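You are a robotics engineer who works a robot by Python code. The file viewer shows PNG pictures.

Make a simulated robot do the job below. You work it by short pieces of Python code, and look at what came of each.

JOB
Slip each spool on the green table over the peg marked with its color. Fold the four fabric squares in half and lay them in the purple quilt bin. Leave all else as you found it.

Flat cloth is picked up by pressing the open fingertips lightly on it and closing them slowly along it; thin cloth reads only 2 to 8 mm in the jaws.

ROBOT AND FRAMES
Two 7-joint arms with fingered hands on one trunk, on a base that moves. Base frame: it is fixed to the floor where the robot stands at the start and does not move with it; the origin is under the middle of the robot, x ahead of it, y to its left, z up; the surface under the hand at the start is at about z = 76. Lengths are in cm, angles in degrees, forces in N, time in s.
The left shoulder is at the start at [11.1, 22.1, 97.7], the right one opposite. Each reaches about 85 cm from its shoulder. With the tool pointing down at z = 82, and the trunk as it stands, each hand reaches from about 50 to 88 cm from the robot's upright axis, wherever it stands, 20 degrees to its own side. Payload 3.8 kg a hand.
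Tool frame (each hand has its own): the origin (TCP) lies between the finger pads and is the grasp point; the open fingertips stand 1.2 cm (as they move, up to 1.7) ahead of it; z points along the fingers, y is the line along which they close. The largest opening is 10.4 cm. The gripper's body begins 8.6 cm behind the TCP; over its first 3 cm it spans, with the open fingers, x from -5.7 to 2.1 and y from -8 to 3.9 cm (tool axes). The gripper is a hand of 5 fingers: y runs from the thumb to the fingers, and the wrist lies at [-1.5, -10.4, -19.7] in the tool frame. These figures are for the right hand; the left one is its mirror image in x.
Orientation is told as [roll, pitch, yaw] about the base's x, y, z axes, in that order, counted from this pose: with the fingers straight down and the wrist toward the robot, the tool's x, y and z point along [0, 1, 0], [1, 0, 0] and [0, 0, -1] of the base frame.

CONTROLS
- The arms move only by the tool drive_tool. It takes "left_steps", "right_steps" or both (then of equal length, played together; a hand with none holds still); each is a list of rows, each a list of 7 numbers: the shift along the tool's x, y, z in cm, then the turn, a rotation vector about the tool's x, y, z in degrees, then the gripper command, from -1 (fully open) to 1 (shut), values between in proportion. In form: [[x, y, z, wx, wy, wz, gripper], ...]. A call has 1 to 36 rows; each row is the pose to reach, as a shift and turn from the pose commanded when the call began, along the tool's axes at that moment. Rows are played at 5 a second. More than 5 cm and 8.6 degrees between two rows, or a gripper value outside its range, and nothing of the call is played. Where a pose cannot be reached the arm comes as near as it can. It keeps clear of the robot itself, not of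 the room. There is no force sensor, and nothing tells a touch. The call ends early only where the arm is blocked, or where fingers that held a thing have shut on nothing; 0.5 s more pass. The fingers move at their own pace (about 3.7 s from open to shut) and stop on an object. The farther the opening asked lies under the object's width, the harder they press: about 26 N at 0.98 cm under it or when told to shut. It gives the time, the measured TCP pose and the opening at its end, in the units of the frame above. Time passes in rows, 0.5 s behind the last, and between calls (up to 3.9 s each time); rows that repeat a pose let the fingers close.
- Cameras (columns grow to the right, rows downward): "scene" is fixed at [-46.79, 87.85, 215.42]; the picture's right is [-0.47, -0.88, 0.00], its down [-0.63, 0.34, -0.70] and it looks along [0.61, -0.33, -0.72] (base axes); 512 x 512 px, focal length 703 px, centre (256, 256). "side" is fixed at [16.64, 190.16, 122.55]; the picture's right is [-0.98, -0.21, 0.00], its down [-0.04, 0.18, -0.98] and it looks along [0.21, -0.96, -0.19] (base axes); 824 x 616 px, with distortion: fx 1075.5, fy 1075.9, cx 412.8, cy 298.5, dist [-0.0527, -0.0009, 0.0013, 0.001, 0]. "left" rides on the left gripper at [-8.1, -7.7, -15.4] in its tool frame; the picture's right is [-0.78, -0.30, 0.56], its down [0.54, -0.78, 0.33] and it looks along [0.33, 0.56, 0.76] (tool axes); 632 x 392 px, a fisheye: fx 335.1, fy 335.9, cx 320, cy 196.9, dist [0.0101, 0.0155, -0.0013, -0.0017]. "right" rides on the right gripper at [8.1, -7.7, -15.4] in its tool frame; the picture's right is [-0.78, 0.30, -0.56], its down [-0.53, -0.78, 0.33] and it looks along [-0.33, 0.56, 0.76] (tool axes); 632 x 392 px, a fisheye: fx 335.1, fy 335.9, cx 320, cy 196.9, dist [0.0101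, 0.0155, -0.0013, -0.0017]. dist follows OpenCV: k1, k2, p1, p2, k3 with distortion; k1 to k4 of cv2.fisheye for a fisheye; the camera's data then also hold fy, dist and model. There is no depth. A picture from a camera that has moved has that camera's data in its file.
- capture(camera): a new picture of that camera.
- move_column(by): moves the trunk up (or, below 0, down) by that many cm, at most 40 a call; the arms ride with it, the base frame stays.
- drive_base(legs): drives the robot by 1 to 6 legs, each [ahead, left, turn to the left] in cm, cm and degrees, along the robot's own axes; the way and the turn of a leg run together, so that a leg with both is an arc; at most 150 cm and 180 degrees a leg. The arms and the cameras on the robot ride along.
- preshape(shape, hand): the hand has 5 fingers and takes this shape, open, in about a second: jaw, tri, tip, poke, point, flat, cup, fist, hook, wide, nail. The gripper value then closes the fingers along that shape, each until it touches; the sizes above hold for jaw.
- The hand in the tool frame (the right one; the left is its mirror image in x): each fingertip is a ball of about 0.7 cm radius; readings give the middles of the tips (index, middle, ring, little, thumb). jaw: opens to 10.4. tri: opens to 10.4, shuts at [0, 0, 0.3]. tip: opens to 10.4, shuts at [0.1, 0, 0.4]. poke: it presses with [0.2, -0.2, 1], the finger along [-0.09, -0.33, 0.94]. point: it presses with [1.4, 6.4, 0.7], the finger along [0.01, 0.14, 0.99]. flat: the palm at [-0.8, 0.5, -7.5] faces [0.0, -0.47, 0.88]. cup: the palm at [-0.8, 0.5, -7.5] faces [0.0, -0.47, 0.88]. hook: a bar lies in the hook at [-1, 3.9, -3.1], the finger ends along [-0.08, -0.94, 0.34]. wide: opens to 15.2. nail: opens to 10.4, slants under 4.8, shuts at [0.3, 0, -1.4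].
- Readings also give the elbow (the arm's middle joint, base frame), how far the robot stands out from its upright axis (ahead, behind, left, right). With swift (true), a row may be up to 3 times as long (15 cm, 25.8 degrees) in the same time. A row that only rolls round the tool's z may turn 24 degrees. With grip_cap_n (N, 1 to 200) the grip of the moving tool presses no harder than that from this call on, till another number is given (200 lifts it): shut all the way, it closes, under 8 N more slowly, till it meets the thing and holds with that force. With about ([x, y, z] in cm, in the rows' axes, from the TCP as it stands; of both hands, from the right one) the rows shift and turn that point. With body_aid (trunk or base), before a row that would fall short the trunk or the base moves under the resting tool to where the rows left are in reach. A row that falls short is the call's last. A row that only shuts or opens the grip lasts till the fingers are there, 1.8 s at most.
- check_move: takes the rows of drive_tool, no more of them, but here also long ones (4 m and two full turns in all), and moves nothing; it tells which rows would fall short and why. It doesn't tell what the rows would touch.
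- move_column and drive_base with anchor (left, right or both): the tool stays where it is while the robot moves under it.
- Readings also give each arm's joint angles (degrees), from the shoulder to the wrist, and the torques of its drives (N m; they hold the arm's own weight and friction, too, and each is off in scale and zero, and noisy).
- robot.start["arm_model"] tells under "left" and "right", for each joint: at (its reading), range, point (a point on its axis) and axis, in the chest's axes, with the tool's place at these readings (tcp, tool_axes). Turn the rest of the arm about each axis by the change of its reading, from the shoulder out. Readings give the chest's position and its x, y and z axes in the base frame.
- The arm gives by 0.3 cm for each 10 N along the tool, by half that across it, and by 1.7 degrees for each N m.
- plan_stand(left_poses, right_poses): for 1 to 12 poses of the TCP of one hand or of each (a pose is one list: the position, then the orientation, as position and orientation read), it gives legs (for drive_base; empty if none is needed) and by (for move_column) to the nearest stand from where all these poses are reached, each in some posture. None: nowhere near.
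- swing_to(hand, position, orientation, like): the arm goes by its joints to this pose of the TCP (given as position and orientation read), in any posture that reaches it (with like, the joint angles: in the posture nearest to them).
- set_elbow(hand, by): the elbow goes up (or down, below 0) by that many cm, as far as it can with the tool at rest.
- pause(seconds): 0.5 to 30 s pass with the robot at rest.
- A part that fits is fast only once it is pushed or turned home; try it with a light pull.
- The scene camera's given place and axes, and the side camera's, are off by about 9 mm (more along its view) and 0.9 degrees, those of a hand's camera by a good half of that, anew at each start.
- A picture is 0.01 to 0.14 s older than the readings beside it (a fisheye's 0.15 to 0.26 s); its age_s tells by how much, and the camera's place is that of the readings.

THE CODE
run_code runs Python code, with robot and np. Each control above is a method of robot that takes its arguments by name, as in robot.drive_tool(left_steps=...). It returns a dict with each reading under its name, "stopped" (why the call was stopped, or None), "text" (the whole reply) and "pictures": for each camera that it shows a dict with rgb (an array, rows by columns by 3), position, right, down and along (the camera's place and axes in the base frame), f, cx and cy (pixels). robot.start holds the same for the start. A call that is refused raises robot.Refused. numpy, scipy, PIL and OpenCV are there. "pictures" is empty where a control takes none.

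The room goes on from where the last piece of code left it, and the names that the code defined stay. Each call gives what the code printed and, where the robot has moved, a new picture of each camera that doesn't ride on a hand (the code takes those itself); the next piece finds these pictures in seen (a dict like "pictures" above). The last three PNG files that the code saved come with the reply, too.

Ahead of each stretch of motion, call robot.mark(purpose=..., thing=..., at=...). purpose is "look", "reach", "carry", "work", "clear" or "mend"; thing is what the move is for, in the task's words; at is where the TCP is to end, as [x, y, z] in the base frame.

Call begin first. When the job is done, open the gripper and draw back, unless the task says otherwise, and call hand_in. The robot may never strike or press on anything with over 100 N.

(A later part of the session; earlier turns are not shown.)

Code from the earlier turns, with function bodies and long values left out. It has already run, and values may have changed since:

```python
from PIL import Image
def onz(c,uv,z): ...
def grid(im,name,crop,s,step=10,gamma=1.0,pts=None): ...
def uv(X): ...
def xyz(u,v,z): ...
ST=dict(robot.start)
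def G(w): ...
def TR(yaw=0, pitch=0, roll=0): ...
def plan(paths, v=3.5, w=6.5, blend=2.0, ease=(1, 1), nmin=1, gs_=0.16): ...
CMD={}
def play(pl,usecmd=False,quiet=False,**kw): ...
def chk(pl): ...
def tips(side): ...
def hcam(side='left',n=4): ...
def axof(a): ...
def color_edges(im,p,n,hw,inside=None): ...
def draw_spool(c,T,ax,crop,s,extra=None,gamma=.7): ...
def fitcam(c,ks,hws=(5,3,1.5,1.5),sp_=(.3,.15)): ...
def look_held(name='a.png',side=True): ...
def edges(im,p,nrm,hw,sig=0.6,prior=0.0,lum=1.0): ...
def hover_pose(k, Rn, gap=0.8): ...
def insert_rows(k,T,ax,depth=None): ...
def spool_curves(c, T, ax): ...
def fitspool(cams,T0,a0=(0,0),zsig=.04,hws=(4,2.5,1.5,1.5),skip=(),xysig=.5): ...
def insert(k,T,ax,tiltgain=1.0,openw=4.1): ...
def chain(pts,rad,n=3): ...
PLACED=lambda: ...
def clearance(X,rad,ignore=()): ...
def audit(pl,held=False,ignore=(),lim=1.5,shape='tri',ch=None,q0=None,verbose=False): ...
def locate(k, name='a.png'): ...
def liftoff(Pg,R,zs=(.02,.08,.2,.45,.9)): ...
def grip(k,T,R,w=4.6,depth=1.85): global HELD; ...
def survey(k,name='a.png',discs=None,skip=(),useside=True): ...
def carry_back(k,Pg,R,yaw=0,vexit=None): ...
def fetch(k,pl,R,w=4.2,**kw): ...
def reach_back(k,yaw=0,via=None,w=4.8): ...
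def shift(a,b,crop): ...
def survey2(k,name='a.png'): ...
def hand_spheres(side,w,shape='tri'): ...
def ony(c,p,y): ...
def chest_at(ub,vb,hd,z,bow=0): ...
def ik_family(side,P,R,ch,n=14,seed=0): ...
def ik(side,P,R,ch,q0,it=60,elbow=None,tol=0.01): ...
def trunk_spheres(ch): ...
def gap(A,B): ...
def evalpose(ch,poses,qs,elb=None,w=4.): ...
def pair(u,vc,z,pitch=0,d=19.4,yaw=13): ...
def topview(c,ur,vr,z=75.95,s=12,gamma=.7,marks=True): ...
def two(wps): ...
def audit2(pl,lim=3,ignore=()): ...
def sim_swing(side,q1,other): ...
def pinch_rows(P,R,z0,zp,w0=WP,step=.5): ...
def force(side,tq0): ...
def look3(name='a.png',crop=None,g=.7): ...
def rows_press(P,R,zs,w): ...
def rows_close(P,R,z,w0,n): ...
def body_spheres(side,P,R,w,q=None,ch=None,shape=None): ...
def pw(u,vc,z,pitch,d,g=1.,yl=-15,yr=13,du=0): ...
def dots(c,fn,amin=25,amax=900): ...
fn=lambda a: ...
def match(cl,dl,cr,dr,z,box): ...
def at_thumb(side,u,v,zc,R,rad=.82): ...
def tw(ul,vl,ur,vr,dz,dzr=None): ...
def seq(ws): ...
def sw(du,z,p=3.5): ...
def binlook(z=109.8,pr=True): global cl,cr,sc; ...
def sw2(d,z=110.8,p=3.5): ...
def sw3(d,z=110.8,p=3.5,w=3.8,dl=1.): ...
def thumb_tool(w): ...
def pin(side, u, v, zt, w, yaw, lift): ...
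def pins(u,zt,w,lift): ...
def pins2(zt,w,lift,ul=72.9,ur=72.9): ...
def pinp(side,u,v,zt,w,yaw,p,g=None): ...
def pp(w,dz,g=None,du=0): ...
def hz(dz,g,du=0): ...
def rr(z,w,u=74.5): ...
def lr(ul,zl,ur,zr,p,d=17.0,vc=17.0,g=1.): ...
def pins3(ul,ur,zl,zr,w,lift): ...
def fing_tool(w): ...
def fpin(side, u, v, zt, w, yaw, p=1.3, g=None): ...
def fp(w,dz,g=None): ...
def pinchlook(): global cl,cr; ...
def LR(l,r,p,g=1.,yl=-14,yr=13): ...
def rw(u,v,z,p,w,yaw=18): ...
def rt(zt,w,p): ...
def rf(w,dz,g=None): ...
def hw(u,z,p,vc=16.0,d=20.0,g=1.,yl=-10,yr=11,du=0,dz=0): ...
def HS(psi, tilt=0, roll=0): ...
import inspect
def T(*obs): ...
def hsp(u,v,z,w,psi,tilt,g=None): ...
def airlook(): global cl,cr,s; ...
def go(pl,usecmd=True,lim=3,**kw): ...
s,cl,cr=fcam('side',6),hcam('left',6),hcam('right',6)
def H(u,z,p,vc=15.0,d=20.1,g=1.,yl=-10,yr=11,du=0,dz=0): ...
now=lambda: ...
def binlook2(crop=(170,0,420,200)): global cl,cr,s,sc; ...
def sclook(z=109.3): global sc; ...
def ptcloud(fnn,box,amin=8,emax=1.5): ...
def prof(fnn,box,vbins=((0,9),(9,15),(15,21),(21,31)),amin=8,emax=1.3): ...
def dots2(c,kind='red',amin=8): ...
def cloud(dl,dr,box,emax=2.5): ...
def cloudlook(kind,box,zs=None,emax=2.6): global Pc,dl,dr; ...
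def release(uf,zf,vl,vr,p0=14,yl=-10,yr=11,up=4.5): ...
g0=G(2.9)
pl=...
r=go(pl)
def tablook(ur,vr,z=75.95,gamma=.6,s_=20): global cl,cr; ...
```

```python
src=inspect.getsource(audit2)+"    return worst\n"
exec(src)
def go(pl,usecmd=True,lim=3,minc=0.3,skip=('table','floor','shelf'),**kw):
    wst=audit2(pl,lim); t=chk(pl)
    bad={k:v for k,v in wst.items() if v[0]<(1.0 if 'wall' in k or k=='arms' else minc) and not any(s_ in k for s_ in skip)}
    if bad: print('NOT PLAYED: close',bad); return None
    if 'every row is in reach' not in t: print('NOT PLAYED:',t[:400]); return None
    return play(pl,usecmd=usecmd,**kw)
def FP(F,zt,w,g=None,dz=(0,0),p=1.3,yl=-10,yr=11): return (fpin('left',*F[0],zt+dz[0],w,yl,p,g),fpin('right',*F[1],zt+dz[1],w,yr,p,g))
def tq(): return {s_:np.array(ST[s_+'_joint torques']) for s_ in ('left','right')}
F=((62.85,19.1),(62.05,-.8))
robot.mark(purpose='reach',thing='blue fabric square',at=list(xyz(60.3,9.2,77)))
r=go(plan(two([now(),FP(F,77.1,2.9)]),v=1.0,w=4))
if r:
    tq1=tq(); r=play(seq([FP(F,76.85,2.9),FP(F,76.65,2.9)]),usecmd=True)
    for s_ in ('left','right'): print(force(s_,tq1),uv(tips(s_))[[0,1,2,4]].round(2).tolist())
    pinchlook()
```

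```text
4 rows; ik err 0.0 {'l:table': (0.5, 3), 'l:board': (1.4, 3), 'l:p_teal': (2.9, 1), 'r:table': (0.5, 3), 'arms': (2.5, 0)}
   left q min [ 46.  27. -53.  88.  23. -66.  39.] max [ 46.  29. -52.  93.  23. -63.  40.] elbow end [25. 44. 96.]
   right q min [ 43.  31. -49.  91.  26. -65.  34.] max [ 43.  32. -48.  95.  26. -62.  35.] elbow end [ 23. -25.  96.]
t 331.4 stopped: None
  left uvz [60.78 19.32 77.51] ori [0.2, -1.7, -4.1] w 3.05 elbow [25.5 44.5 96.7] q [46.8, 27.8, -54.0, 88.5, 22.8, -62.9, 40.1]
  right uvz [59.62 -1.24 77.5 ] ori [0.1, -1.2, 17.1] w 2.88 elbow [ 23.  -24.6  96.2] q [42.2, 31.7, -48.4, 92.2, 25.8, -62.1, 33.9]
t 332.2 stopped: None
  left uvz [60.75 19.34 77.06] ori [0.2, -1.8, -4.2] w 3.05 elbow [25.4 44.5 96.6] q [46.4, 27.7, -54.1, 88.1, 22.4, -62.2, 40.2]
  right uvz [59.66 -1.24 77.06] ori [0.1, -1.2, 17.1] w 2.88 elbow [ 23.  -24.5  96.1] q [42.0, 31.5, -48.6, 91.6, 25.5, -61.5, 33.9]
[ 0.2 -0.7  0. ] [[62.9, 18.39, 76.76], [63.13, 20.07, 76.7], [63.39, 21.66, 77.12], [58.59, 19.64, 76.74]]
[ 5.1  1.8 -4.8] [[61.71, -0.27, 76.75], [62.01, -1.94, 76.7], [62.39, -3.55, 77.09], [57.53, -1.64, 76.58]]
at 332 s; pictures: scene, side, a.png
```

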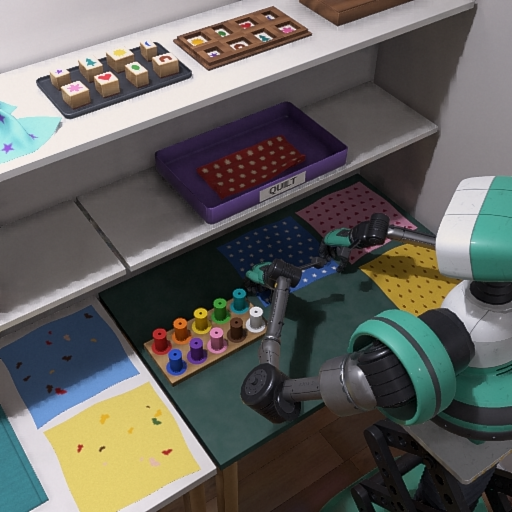

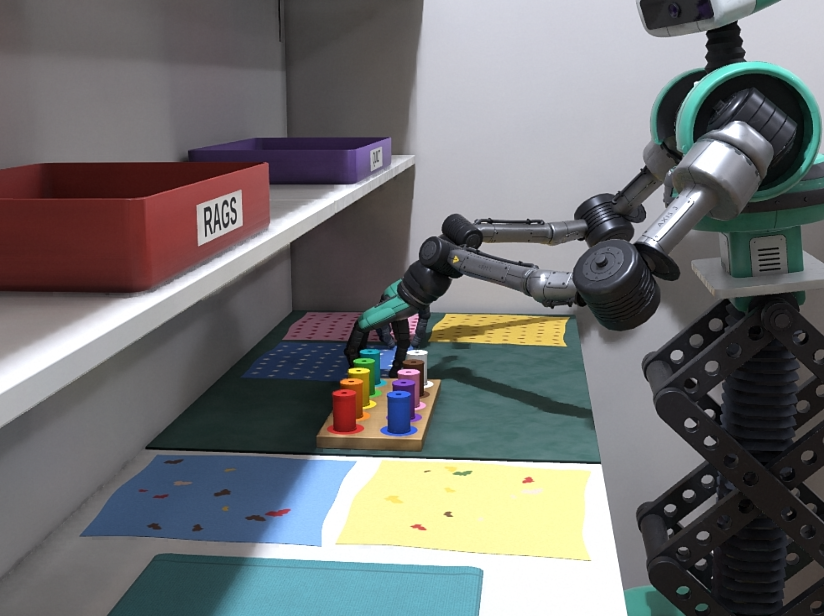

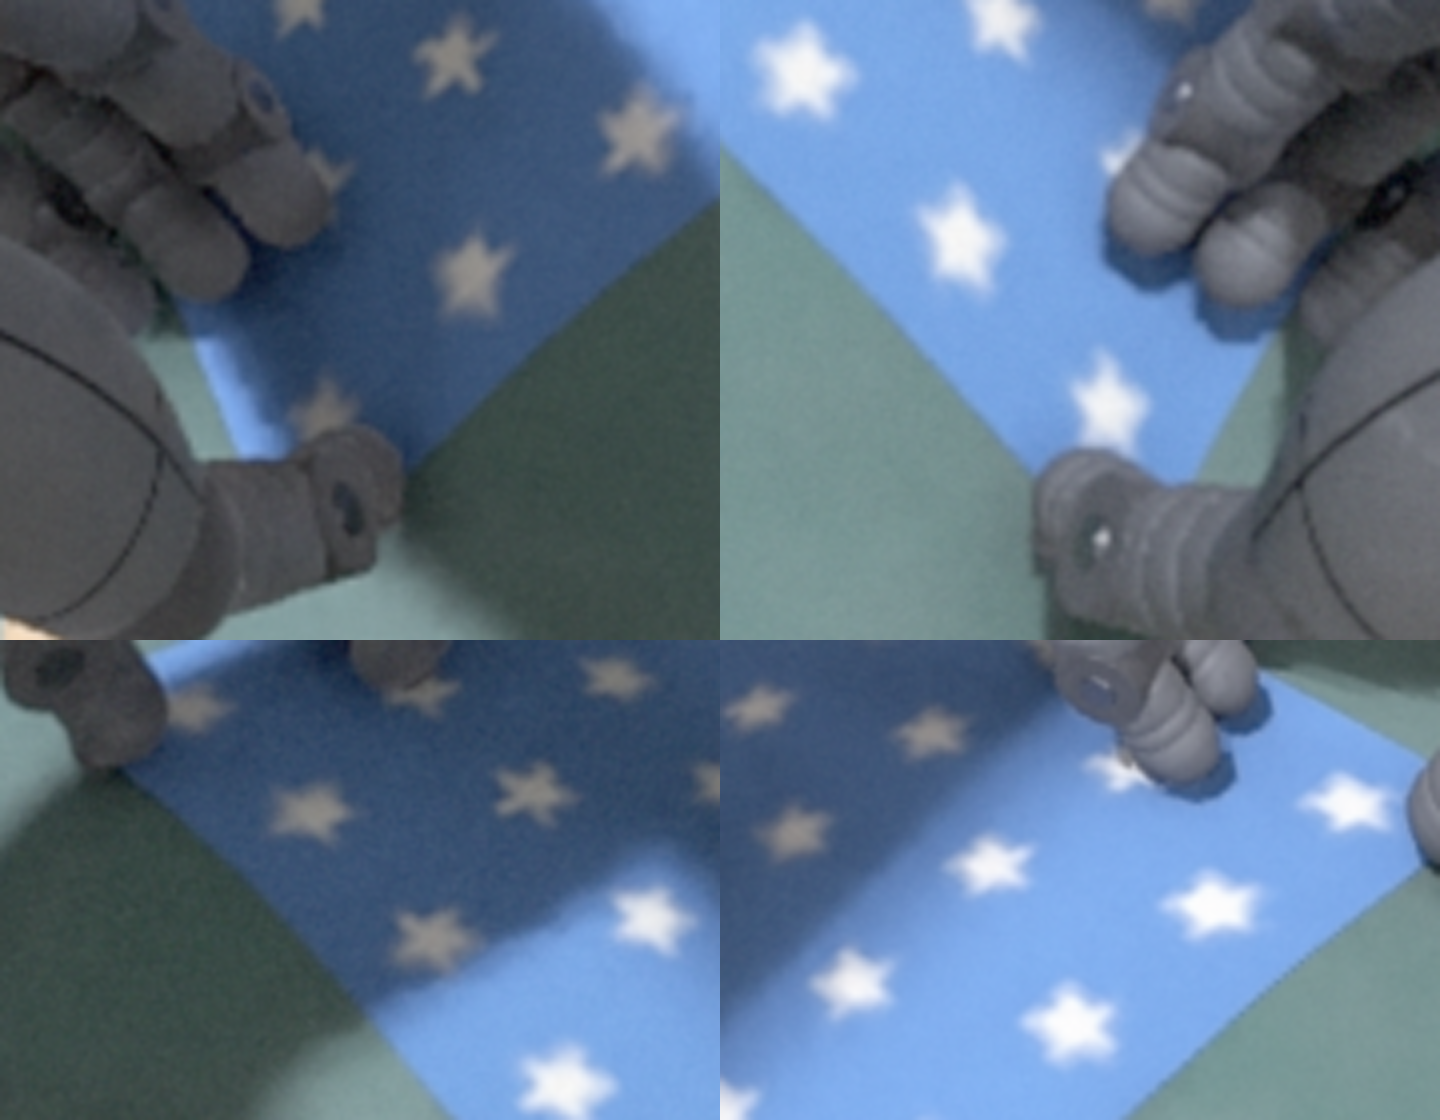

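```python
tq2=tq(); r=play(seq([FP(F,76.43,2.9,dz=(-.03,0))]),usecmd=True)
for s_ in ('left','right'): print(force(s_,tq2),force(s_,tq1),uv(tips(s_))[[0,1,2,4]].round(2).tolist())
```

```text
t 332.7 stopped: None
  left uvz [60.75 19.35 77.03] ori [0.2, -1.8, -4.1] w 3.08 elbow [25.4 44.4 96.6] q [46.4, 27.6, -54.1, 87.9, 22.4, -62.1, 40.1]
  right uvz [59.67 -1.25 76.98] ori [0.1, -1.3, 17.1] w 2.88 elbow [ 23.  -24.5  96.1] q [42.0, 31.4, -48.6, 91.3, 25.4, -61.3, 33.9]
[-5.   2.   6.1] [-4.8  1.3  6.1] [[62.9, 18.41, 76.73], [63.13, 20.08, 76.67], [63.38, 21.67, 77.09], [58.59, 19.65, 76.71]]
[-4.1 -2.   5.5] [ 1.1 -0.2  0.7] [[61.72, -0.28, 76.67], [62.02, -1.95, 76.63], [62.4, -3.56, 77.02], [57.54, -1.65, 76.5]]
at 333 s; pictures: scene, side
```

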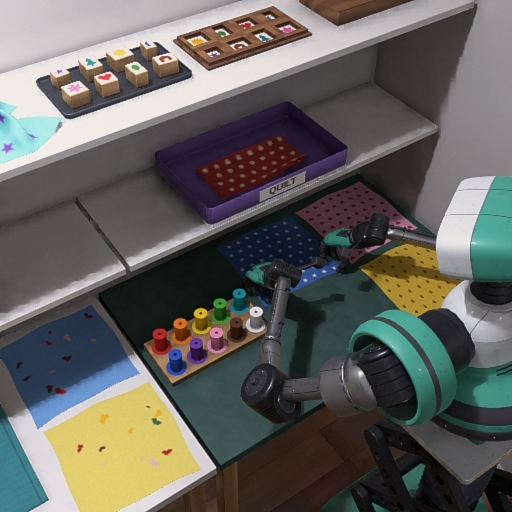

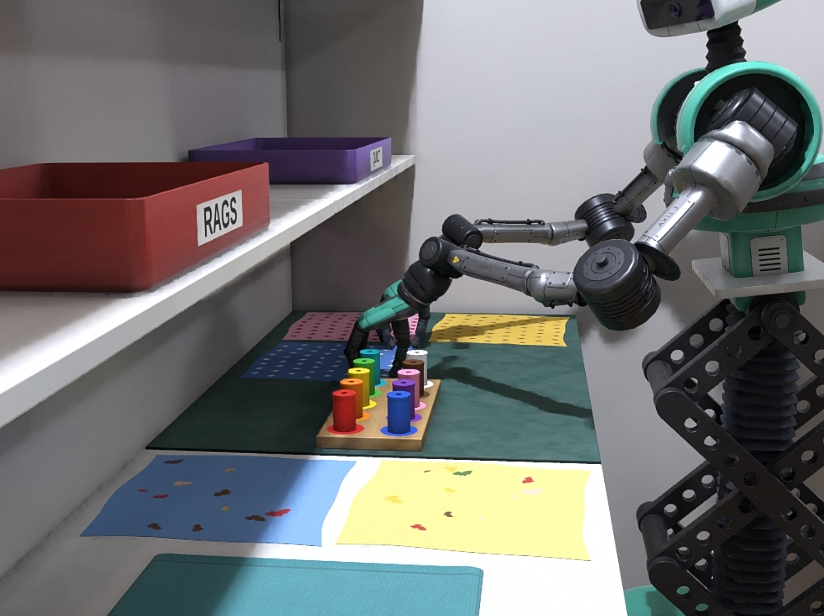

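```python
robot.mark(purpose='work',thing='blue fabric square',at=list(xyz(61.2,9.2,77)))
r=play(seq([FP(F,76.5,2.55),FP(F,76.5,2.2),FP(F,76.52,1.85),FP(F,76.56,1.5)]),usecmd=True)
for s_ in ('left','right'): print(force(s_,tq2),uv(tips(s_))[[0,1,2,4]].round(2).tolist())
pinchlook()
```

```text
t 334.0 stopped: None
  left uvz [61.5  19.24 77.04] ori [-0.2, -1.5, -4.2] w 1.75 elbow [25.8 43.9 96.7] q [47.3, 26.6, -53.8, 85.9, 23.4, -61.6, 39.1]
  right uvz [60.39 -1.11 77.02] ori [0.2, -1.2, 17.1] w 2.06 elbow [ 23.4 -24.1  96.2] q [42.9, 30.5, -48.6, 89.6, 25.8, -61.1, 33.2]
[ 0.5  0.  -0.5] [[62.96, 18.38, 76.63], [63.28, 20.05, 76.76], [63.44, 21.71, 77.03], [60.05, 19.48, 76.72]]
[-0.7  0.8  0.8] [[61.82, -0.23, 76.78], [62.24, -1.9, 76.7], [62.37, -3.47, 77.04], [58.98, -1.36, 76.81]]
at 334 s; pictures: scene, side, a.png
```

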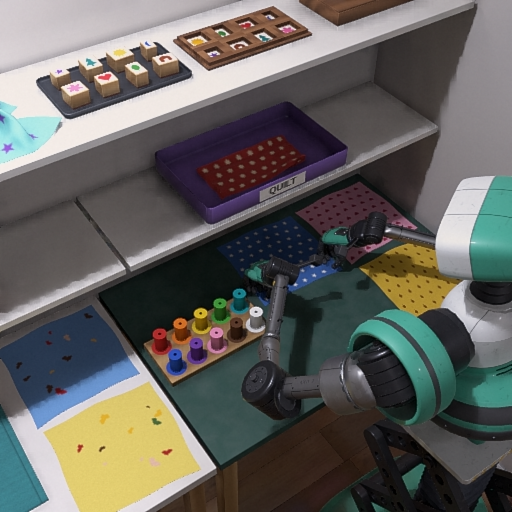

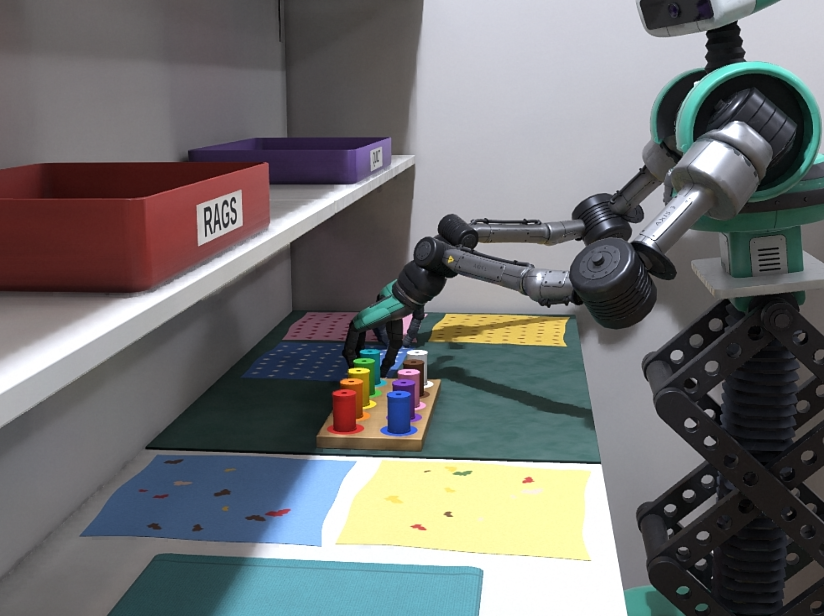

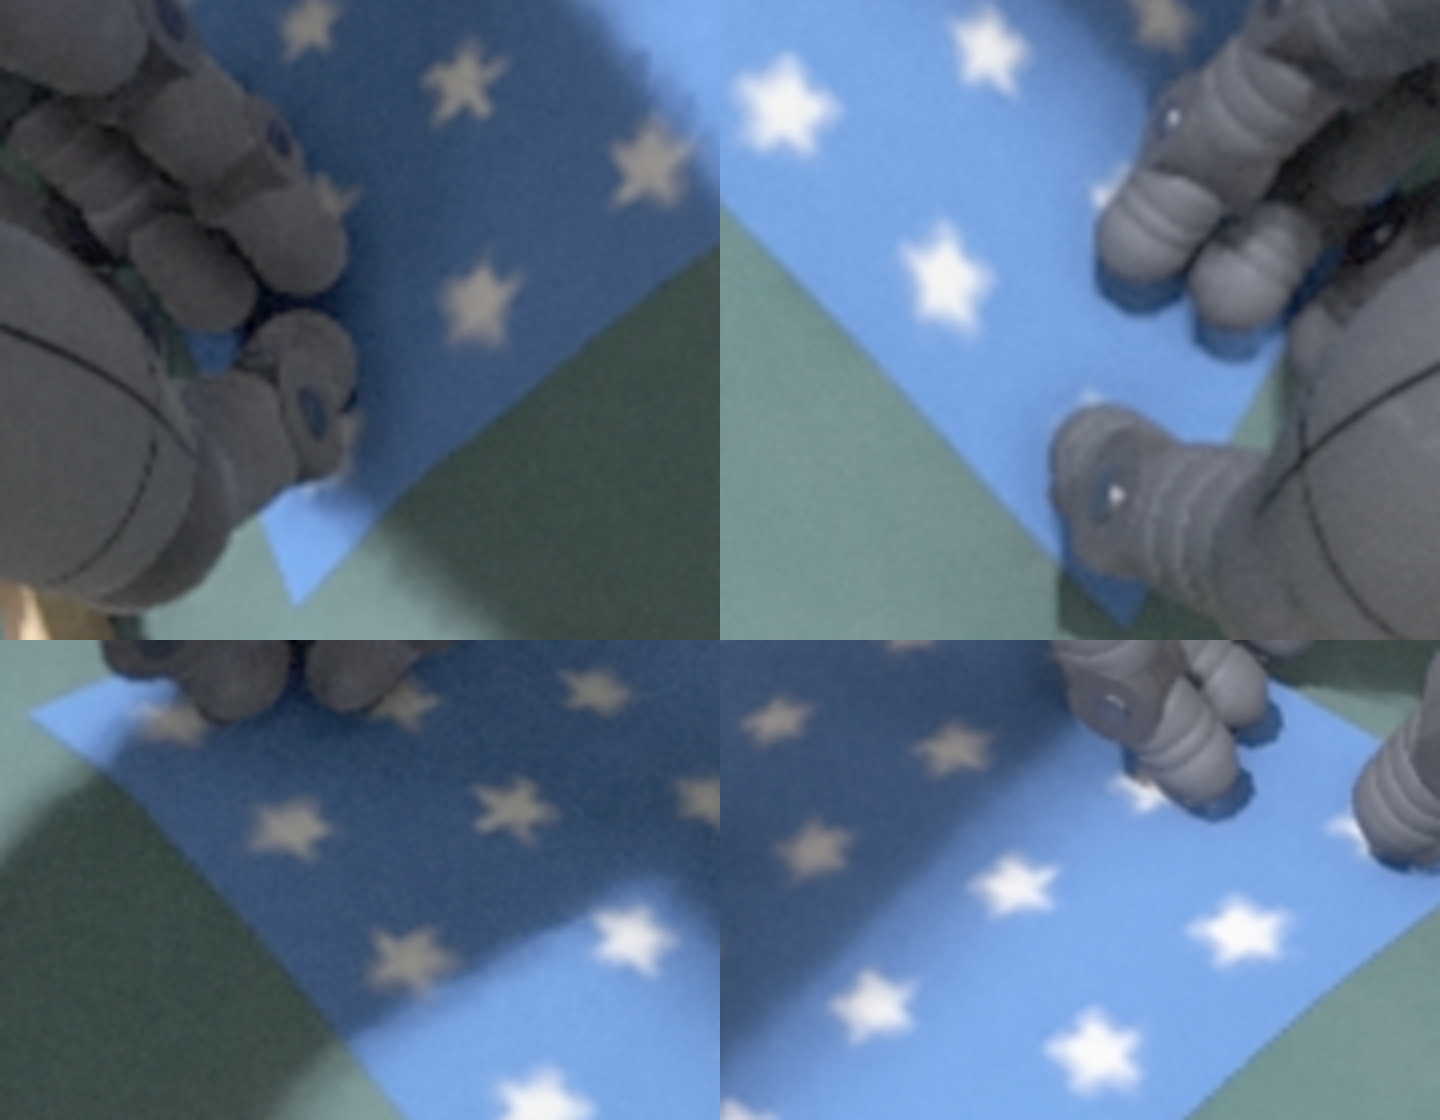

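```python
def FL(F,zt,w,lift=.1,g=None,dz=(0,0),yl=-10,yr=11):
    # fingers fixed over F; thumb ball at height zt, finger balls 'lift' higher
    p=np.degrees(np.arcsin((lift+.09)/(w+1.5))); return FP(F,zt+lift,w,g,dz,p,yl,yr)
robot.mark(purpose='mend',thing='blue fabric square',at=list(xyz(61.2,9.2,77)))
F=((63.7,19.0),(62.95,-.7))
F0=((63.1,19.1),(62.3,-.8))
r=play(seq([FL(F0,77.2,2.1),FL(F,77.3,2.7),FL(F,77.1,3.3),FL(F,76.7,3.3),FL(F,76.42,3.3)]),usecmd=True)
def defl():
    for s_ in ('left','right'): print(s_,'defl',round(ST[s_+'_position'][2]-CMD[s_][0][2],2),'w',ST[s_+'_grip_width'],uv(tips(s_))[[0,1,4]].round(2).tolist())
defl()
r=play(seq([FL(F,76.42,2.95),FL(F,76.42,2.6),FL(F,76.42,2.25),FL(F,76.45,1.9)]),usecmd=True)
defl(); pinchlook()
```

```text
t 335.3 stopped: None
  left uvz [61.42 19.29 77.11] ori [0.0, -2.8, -4.2] w 2.97 elbow [25.5 44.2 96.6] q [46.5, 27.1, -53.7, 86.8, 22.0, -60.9, 39.8]
  right uvz [60.4  -1.22 77.06] ori [-0.2, -2.3, 17.1] w 3.14 elbow [ 23.1 -24.3  96.1] q [42.2, 30.8, -48.5, 90.3, 24.5, -60.2, 33.7]
left defl 0.31 w 2.97 [[63.58, 18.27, 76.66], [63.94, 19.91, 76.77], [59.09, 19.67, 76.66]]
right defl 0.26 w 3.14 [[62.54, -0.24, 76.72], [62.93, -1.88, 76.76], [58.04, -1.61, 76.69]]
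t 336.6 stopped: None
  left uvz [62.17 19.14 76.94] ori [0.0, -3.6, -4.3] w 1.95 elbow [25.7 43.8 96.6] q [46.8, 26.3, -53.7, 85.2, 21.3, -59.5, 39.6]
  right uvz [61.02 -1.05 76.95] ori [-0.1, -3.0, 17.1] w 2.04 elbow [ 23.3 -24.   96. ] q [42.6, 30.1, -48.5, 89.0, 24.2, -59.1, 33.4]
left defl 0.11 w 1.95 [[63.68, 18.26, 76.63], [64.18, 19.9, 76.7], [60.91, 19.32, 76.59]]
right defl 0.12 w 2.04 [[62.51, -0.13, 76.67], [62.99, -1.73, 76.64], [59.76, -1.31, 76.72]]
at 337 s; pictures: scene, side, a.png
```

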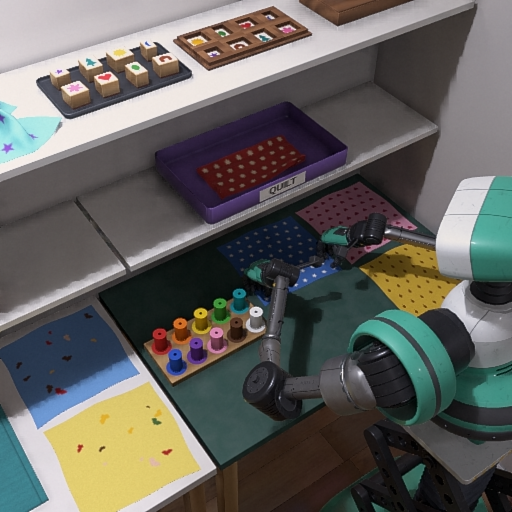

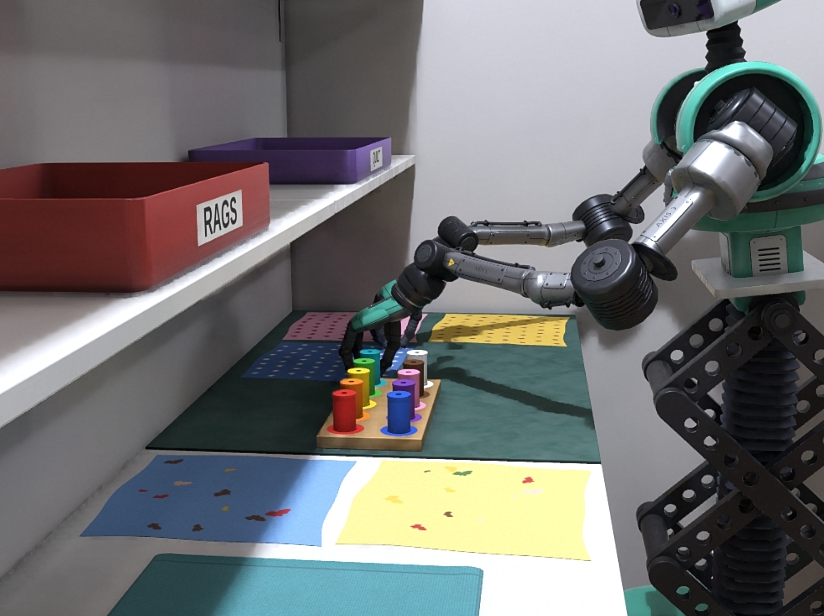

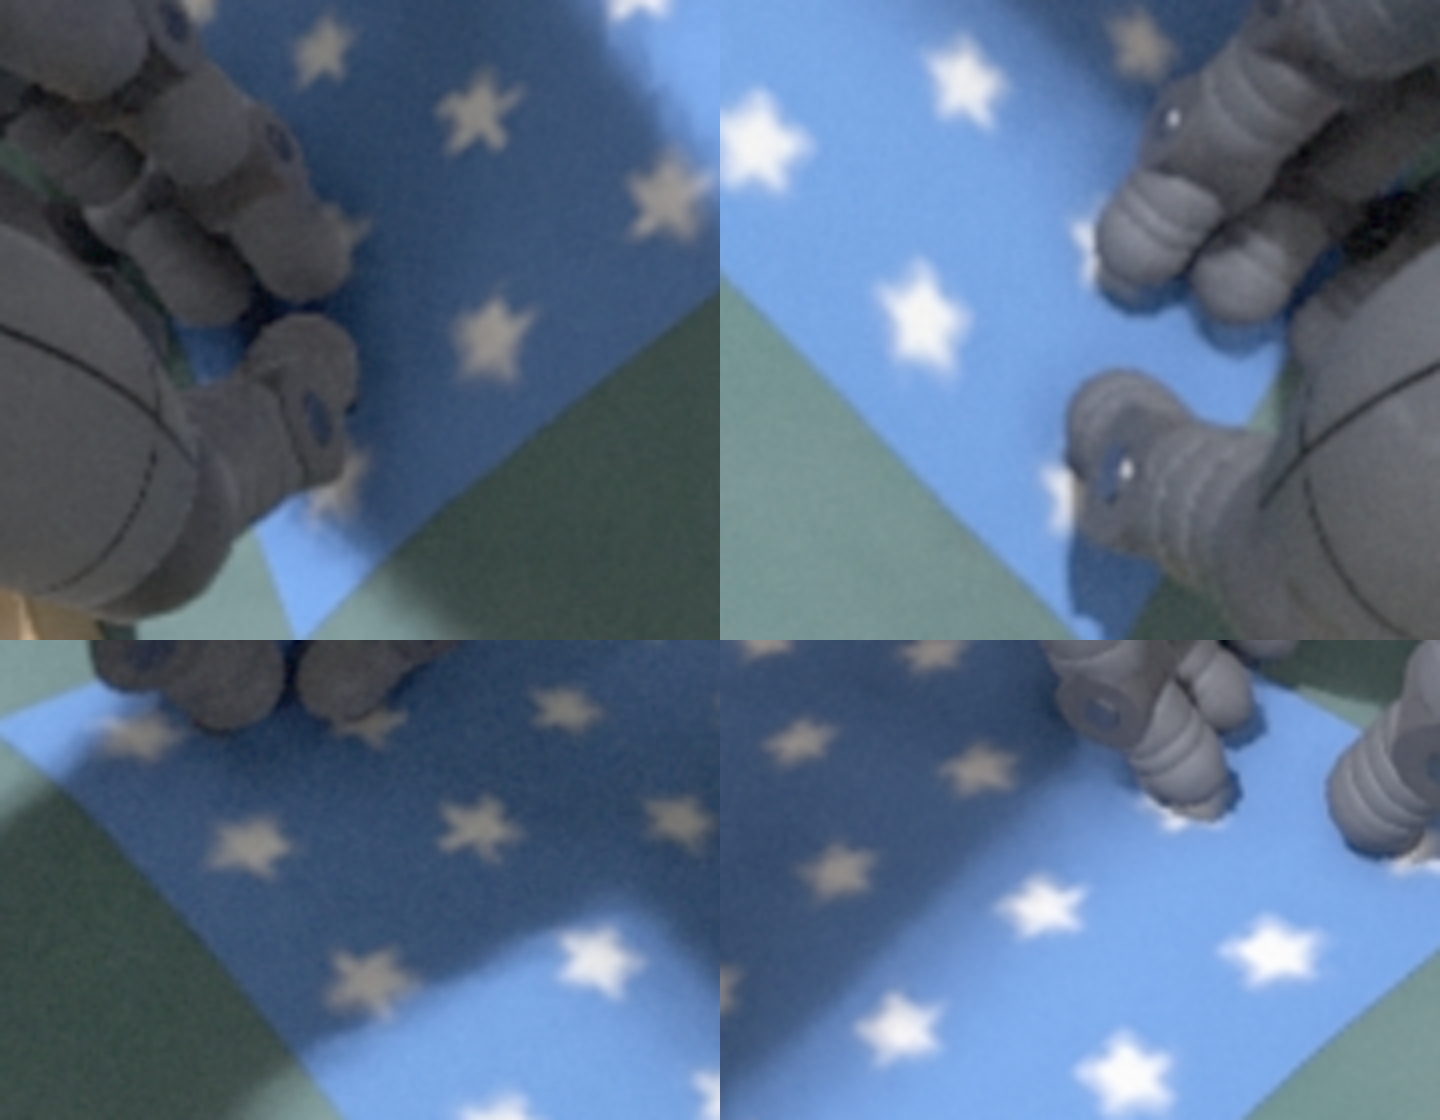

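```python
import linecache
print(fpin.__code__.co_filename, pin.__code__.co_filename, pw.__code__.co_filename, FL.__code__.co_filename)
import re
base=pw.__code__.co_filename
num=lambda f:int(re.findall(r'\d+',f.__code__.co_filename)[-1])
print(num(pw),num(pin),num(fpin),num(FL))
```

```text
code112 code93 code71 code157
71 93 112 157
at 337 s; pictures: none, as the robot has not moved
```

```python
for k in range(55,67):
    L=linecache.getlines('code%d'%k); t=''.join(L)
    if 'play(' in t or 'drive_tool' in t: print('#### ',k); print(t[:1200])
Image.fromarray(np.hstack([grid(cl['rgb'],None,(250,170,430,330),4,gamma=.6,step=0),grid(cr['rgb'],None,(210,170,390,330),4,gamma=.6,step=0)])).save('a.png')
```

```text
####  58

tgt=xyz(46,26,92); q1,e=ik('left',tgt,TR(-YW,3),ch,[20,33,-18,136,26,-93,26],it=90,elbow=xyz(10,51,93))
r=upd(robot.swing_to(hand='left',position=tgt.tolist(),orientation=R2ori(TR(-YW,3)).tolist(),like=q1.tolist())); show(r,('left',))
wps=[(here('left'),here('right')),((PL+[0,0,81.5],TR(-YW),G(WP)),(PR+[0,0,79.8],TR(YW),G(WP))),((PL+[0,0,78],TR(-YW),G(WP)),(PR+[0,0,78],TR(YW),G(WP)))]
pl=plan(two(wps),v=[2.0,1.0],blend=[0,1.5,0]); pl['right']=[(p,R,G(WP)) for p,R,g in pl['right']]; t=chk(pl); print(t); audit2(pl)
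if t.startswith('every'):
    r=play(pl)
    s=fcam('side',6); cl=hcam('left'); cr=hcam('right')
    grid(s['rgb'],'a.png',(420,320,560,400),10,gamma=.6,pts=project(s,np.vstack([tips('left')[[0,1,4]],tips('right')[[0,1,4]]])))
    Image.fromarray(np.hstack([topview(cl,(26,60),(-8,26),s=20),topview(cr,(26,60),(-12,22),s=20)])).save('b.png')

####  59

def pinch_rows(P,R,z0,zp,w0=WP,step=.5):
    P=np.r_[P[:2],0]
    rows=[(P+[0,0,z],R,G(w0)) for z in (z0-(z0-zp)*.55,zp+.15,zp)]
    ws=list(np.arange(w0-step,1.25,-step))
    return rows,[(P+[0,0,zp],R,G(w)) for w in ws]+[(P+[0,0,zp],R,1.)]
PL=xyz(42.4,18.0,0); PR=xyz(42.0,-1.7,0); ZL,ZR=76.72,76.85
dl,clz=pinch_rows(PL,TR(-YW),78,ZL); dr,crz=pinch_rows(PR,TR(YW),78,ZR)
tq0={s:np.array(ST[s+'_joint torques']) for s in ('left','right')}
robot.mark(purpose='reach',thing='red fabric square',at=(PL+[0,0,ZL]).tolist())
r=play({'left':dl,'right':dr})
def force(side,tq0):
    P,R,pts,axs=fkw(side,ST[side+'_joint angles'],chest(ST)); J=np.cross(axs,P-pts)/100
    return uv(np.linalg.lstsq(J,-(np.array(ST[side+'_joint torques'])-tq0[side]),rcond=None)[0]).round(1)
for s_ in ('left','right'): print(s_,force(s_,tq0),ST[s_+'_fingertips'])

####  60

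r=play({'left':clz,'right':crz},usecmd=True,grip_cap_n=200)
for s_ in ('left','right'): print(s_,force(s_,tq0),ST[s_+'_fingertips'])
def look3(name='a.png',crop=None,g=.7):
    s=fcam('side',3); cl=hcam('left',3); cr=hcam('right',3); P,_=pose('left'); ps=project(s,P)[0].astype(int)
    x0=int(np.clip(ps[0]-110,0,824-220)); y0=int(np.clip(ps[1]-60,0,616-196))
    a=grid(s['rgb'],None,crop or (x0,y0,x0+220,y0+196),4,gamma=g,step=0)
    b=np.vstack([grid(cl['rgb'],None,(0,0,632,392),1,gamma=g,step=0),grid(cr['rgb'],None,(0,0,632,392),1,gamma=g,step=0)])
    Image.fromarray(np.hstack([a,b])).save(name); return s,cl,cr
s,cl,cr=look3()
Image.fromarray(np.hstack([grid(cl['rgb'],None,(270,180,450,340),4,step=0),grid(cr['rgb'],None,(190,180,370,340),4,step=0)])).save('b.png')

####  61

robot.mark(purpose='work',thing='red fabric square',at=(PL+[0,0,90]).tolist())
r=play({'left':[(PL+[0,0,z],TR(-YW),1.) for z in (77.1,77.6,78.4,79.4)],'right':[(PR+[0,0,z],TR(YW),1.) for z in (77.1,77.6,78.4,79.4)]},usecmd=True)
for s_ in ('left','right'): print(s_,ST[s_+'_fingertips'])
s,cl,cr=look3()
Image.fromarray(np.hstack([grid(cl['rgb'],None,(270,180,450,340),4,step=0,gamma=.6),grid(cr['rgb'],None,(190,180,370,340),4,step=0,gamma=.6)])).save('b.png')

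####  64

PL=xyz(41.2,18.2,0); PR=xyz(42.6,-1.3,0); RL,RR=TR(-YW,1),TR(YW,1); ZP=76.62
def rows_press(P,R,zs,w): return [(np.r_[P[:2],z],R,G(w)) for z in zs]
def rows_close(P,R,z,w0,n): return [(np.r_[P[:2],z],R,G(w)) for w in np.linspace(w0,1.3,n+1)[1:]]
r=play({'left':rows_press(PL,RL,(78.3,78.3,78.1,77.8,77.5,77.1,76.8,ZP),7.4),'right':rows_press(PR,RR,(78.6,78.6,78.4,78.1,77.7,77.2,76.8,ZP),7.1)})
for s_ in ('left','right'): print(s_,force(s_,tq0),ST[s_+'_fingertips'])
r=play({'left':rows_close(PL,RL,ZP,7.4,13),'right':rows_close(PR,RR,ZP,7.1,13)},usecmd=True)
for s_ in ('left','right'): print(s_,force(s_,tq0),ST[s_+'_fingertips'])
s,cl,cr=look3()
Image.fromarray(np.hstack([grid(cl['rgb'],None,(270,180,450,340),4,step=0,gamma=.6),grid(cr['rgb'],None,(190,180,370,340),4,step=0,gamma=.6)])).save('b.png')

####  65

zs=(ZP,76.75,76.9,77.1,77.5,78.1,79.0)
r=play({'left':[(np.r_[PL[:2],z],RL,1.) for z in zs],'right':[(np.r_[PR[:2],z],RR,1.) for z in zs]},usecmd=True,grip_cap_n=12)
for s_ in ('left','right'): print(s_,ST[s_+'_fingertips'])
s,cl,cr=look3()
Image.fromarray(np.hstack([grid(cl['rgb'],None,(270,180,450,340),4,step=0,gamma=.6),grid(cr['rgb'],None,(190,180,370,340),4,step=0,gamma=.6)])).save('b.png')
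at 337 s; pictures: a.png
```

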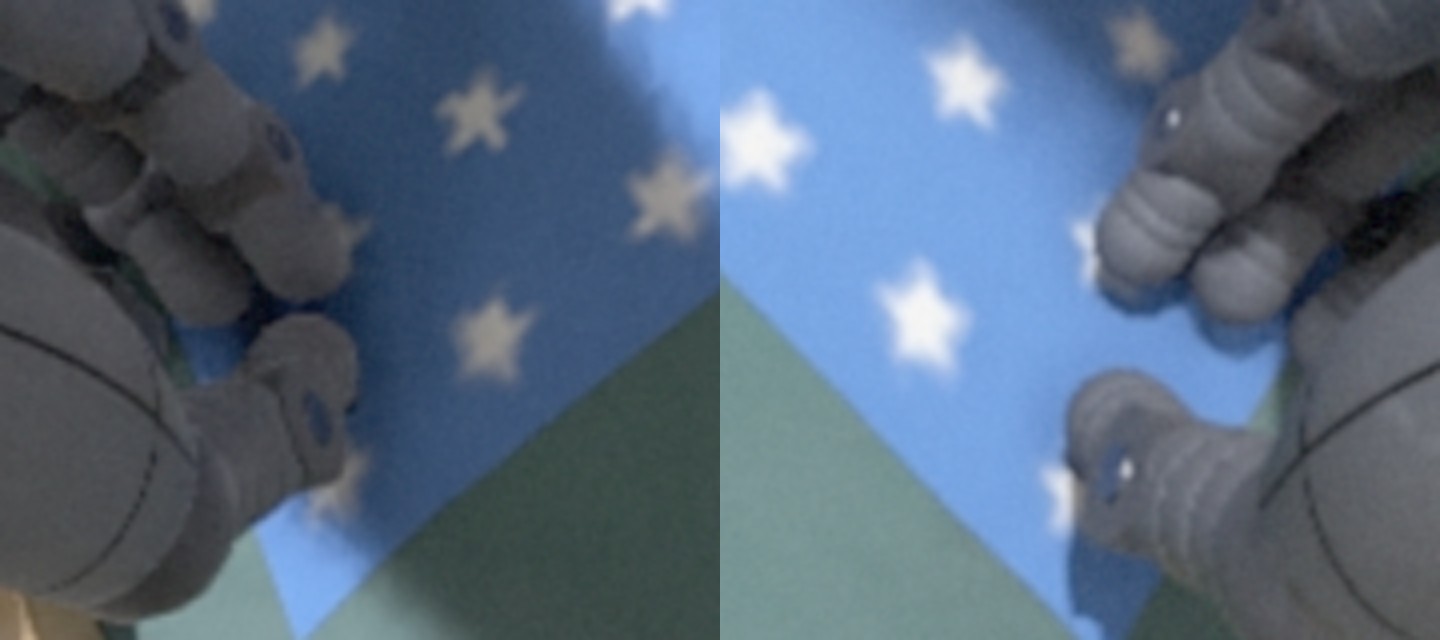

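```python
robot.mark(purpose='reach',thing='blue fabric square',at=list(xyz(70.7,9,79.5)))
YL,YR=-3,3
def HM(u,z,p,vc,d=20.8,g=1.,du=0,dz=0): return hw(u,z,p,vc,d,g,YL,YR,du,dz)
pl=plan(two([now(),H(61.6,78.6,2.5,vc=9.05,d=20.3,g=G(2.8),du=1.1),HM(66,80.2,2,9.0,g=G(5.5),du=.9),HM(70.7,79.6,1,8.9,g=G(8),du=.7)]),v=[.8,1.0,1.0],w=4,blend=1)
r=go(pl)
if r: tablook((55,87),(-8,26),s_=16); print(ST['left_fingertips'],ST['right_fingertips'])
```

```text
13 rows; ik err 0.0 {'l:table': (0.3, 0), 'l:board': (1.4, 0), 'r:table': (0.3, 0), 'arms': (0.6, 12)}
   left q min [ 47.  12. -54.  56.  22. -64.  35.] max [ 61.  26. -52.  86.  25. -58.  41.] elbow end [ 31.  37. 101.]
   right q min [ 43.  16. -48.  61.  23. -64.  30.] max [ 58.  30. -47.  90.  26. -59.  36.] elbow end [ 30. -17. 100.]
NOT PLAYED: close {'arms': (0.6, 12)}
at 337 s; pictures: scene, side
```

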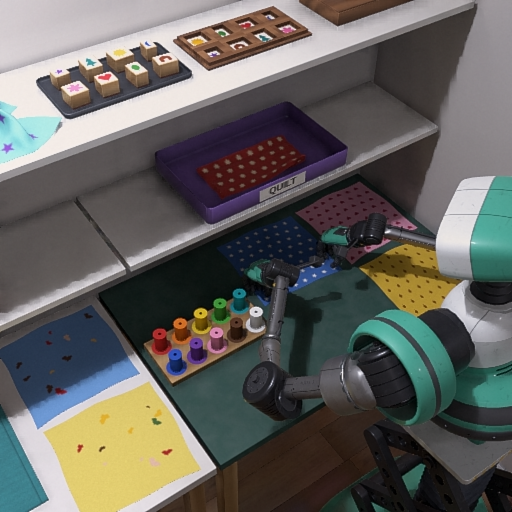

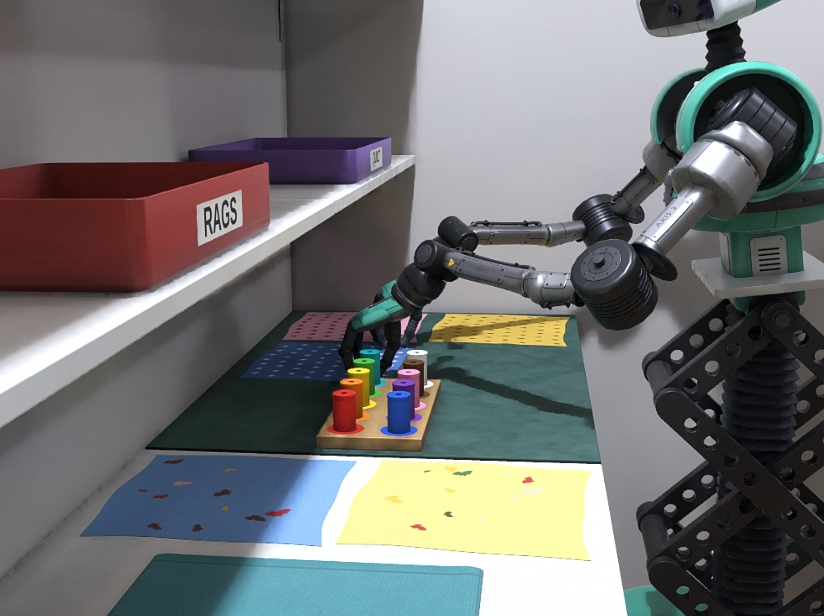

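```python
def RR2(p,yaw=0,toe=3,ro=2.): return TR(yaw-toe,p,-ro),TR(yaw+toe,p,ro)
def HM(u,z,p,vc,d=21.2,g=1.,yaw=0,toe=3,dz=0,ro=2.):
    a=np.radians(yaw); du=-d*np.sin(a); dv=d*np.cos(a); Rl,Rr=RR2(p,yaw,toe,ro)
    return ((xyz(u+du/2,vc+dv/2,z+dz/2),Rl,g),(xyz(u-du/2,vc-dv/2,z-dz/2),Rr,g))
pl=plan(two([now(),H(61.6,78.6,2.5,vc=9.05,d=20.3,g=G(2.8),du=1.1),HM(66,80.2,2,9.0,g=G(5.5),yaw=-2,toe=6),HM(70.7,79.6,1,8.9,g=G(8),yaw=-2)]),v=[.8,1.0,1.0],w=4,blend=1)
r=go(pl)
if r: tablook((55,87),(-8,26),s_=16); print(ST['left_fingertips'],ST['right_fingertips'])
```

```text
13 rows; ik err 0.0 {'l:table': (0.3, 0), 'l:board': (1.4, 0), 'r:table': (0.3, 0), 'arms': (2.1, 12)}
   left q min [ 47.  14. -54.  57.  22. -62.  32.] max [ 61.  26. -51.  86.  29. -56.  39.] elbow end [ 31.  38. 101.]
   right q min [ 43.  17. -48.  62.  24. -63.  32.] max [ 57.  30. -46.  90.  26. -59.  35.] elbow end [ 30. -18.  99.]
t 339.7 stopped: None
  left uvz [71.17 19.34 79.72] ori [-2.1, -1.3, 0.6] w 7.87 elbow [ 31.2  37.4 100.6] q [60.3, 13.4, -50.4, 57.0, 28.3, -56.1, 30.9]
  right uvz [70.12 -1.74 79.68] ori [2.3, -0.9, 7.1] w 8.04 elbow [ 29.4 -17.8  99.3] q [56.3, 17.1, -45.6, 62.8, 25.8, -59.3, 31.6]
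[[-0.56, 4.69, 0.46], [1.14, 4.66, 0.36], [2.77, 4.72, -0.1], [4.29, 4.76, -1.48], [-0.08, -4.79, 0.33]] [[0.59, 4.71, 0.38], [-1.11, 4.7, 0.42], [-2.83, 4.68, 0.04], [-4.27, 4.82, -1.51], [-0.03, -4.85, 0.31]]
at 340 s; pictures: scene, side, a.png, b.png
```

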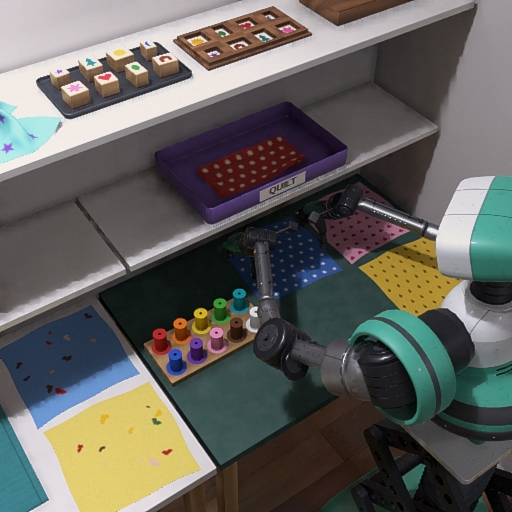

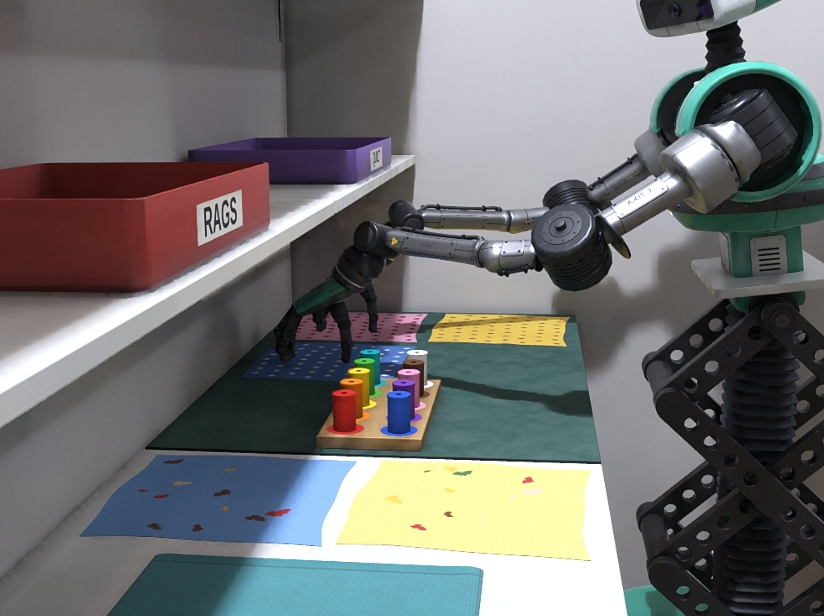

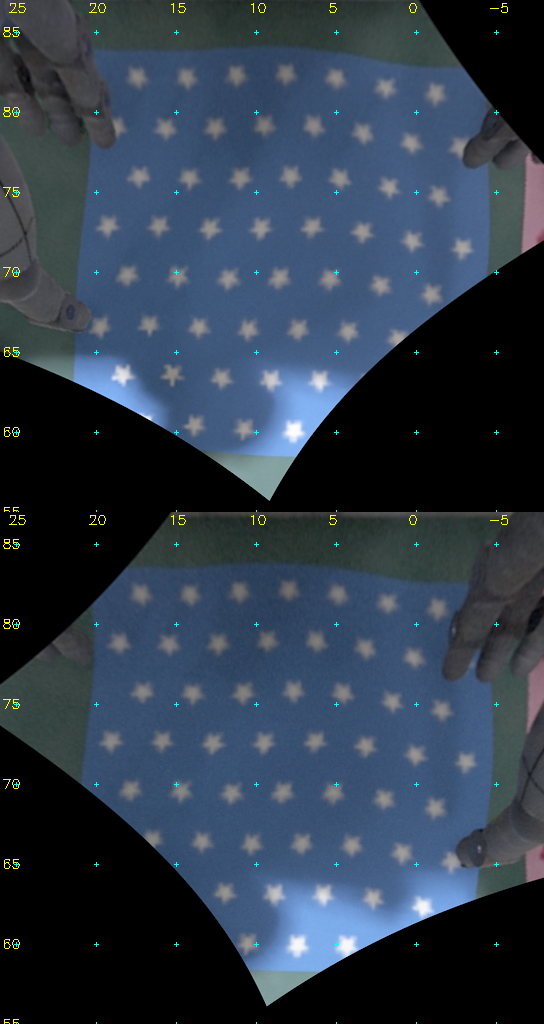

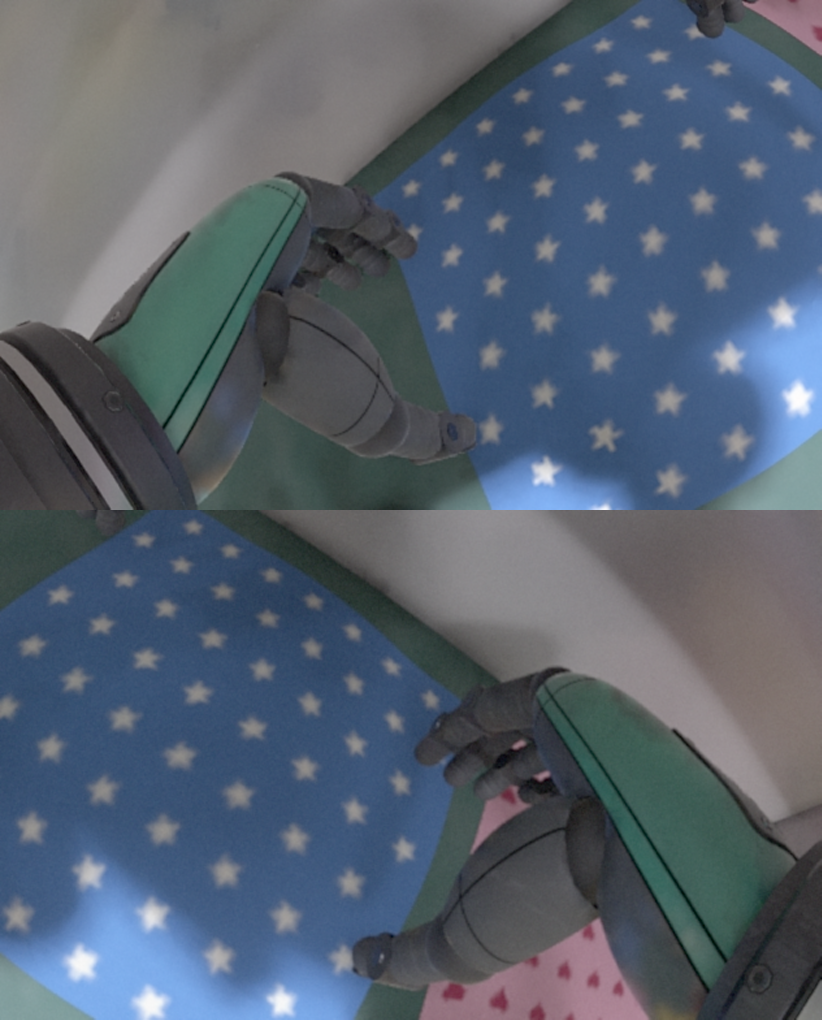

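```python
def setup(ML,MR,yaw,toe=2.5,w0=8.0,ro=2.):
    # thumb points for a pinch centred on the midline points ML, MR
    out={}
    for s_,M,y_,r_ in (('left',ML,yaw-toe,-ro),('right',MR,yaw+toe,ro)):
        a=np.radians(y_); d=np.array([np.cos(a),np.sin(a)]); out[s_]=(np.array(M)-d*(w0/2+.75),y_,r_)
    return out
def TP(S,zt,w,g=None,lift=0.,dz=(0,0),sh=0):
    o=[]
    for k,s_ in enumerate(('left','right')):
        t,y_,r_=S[s_]; p=np.degrees(np.arcsin((lift+.09)/(max(w,2.5)+1.5))); R=TR(y_,p,r_)
        o.append((xyz(t[0]+sh,t[1],zt+dz[k])-R@thumb_tool(w),R,G(w) if g is None else g))
    return tuple(o)
S=setup((71.35,18.6),(70.0,-2.35),-3.5)
robot.mark(purpose='reach',thing='blue fabric square',at=list(xyz(70.7,8.1,77)))
pl=seq([TP(S,z,8.0) for z in (78.9,78.1,77.3,76.8,76.48)])
r=go(pl)
def dotmap(kind,z=75.95):
    global cl,cr
    cl,cr=hcam('left',5),hcam('right',5)
    return {s_:uv(onz(c,dots2(c,kind),z))[:,:2] for s_,c in (('left',cl),('right',cr))}
if r:
    defl(); D0=dotmap('blue')
    robot.mark(purpose='work',thing='blue fabric square',at=list(xyz(67,8.4,77)))
    r=play(seq([TP(S,76.48,w) for w in (7.65,7.25,6.85,6.45,6.1)]),usecmd=True); defl()
    tablook((55,87),(-8,26),s_=16)
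```

```text
5 rows; ik err 0.0 {'l:table': (-0.1, 4), 'r:table': (-0.1, 4), 'arms': (1.7, 0)}
   left q min [ 61.  10. -51.  49.  28. -55.  29.] max [ 61.  11. -51.  53.  29. -52.  29.] elbow end [ 31.  36. 101.]
   right q min [ 55.  16. -46.  59.  24. -60.  34.] max [ 56.  17. -46.  63.  24. -56.  34.] elbow end [ 29. -17.  99.]
t 341.0 stopped: None
  left uvz [71.5  18.44 77.  ] ori [-2.0, -1.0, -0.2] w 7.88 elbow [ 31.4  35.6 100.5] q [60.6, 9.7, -51.0, 49.5, 27.9, -51.5, 29.1]
  right uvz [69.81 -2.35 76.94] ori [1.8, -0.6, 5.1] w 8.04 elbow [ 29.1 -17.6  98.8] q [55.4, 17.0, -47.6, 60.2, 24.3, -56.5, 34.7]
left defl 0.19 w 7.88 [[76.11, 17.36, 76.64], [76.26, 19.05, 76.68], [66.73, 18.86, 76.59]]
right defl 0.13 w 8.04 [[74.53, -1.82, 76.63], [74.49, -3.52, 76.53], [64.96, -2.29, 76.58]]
t 342.4 stopped: None
  left uvz [70.58 18.54 77.06] ori [-2.0, -1.0, -0.1] w 6.08 elbow [30.8 36.7 99.7] q [58.7, 11.8, -51.0, 54.5, 27.1, -53.3, 30.7]
  right uvz [68.96 -2.41 76.95] ori [1.9, -0.6, 5.1] w 5.96 elbow [ 28.5 -18.4  98.3] q [53.9, 18.4, -47.5, 63.8, 23.8, -57.8, 35.8]
left defl 0.25 w 6.08 [[74.28, 17.5, 76.74], [74.49, 19.29, 76.67], [66.79, 18.91, 76.68]]
right defl 0.14 w 5.96 [[72.85, -1.88, 76.61], [72.77, -3.66, 76.51], [65.45, -2.31, 76.59]]
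at 342 s; pictures: scene, side, a.png, b.png
```

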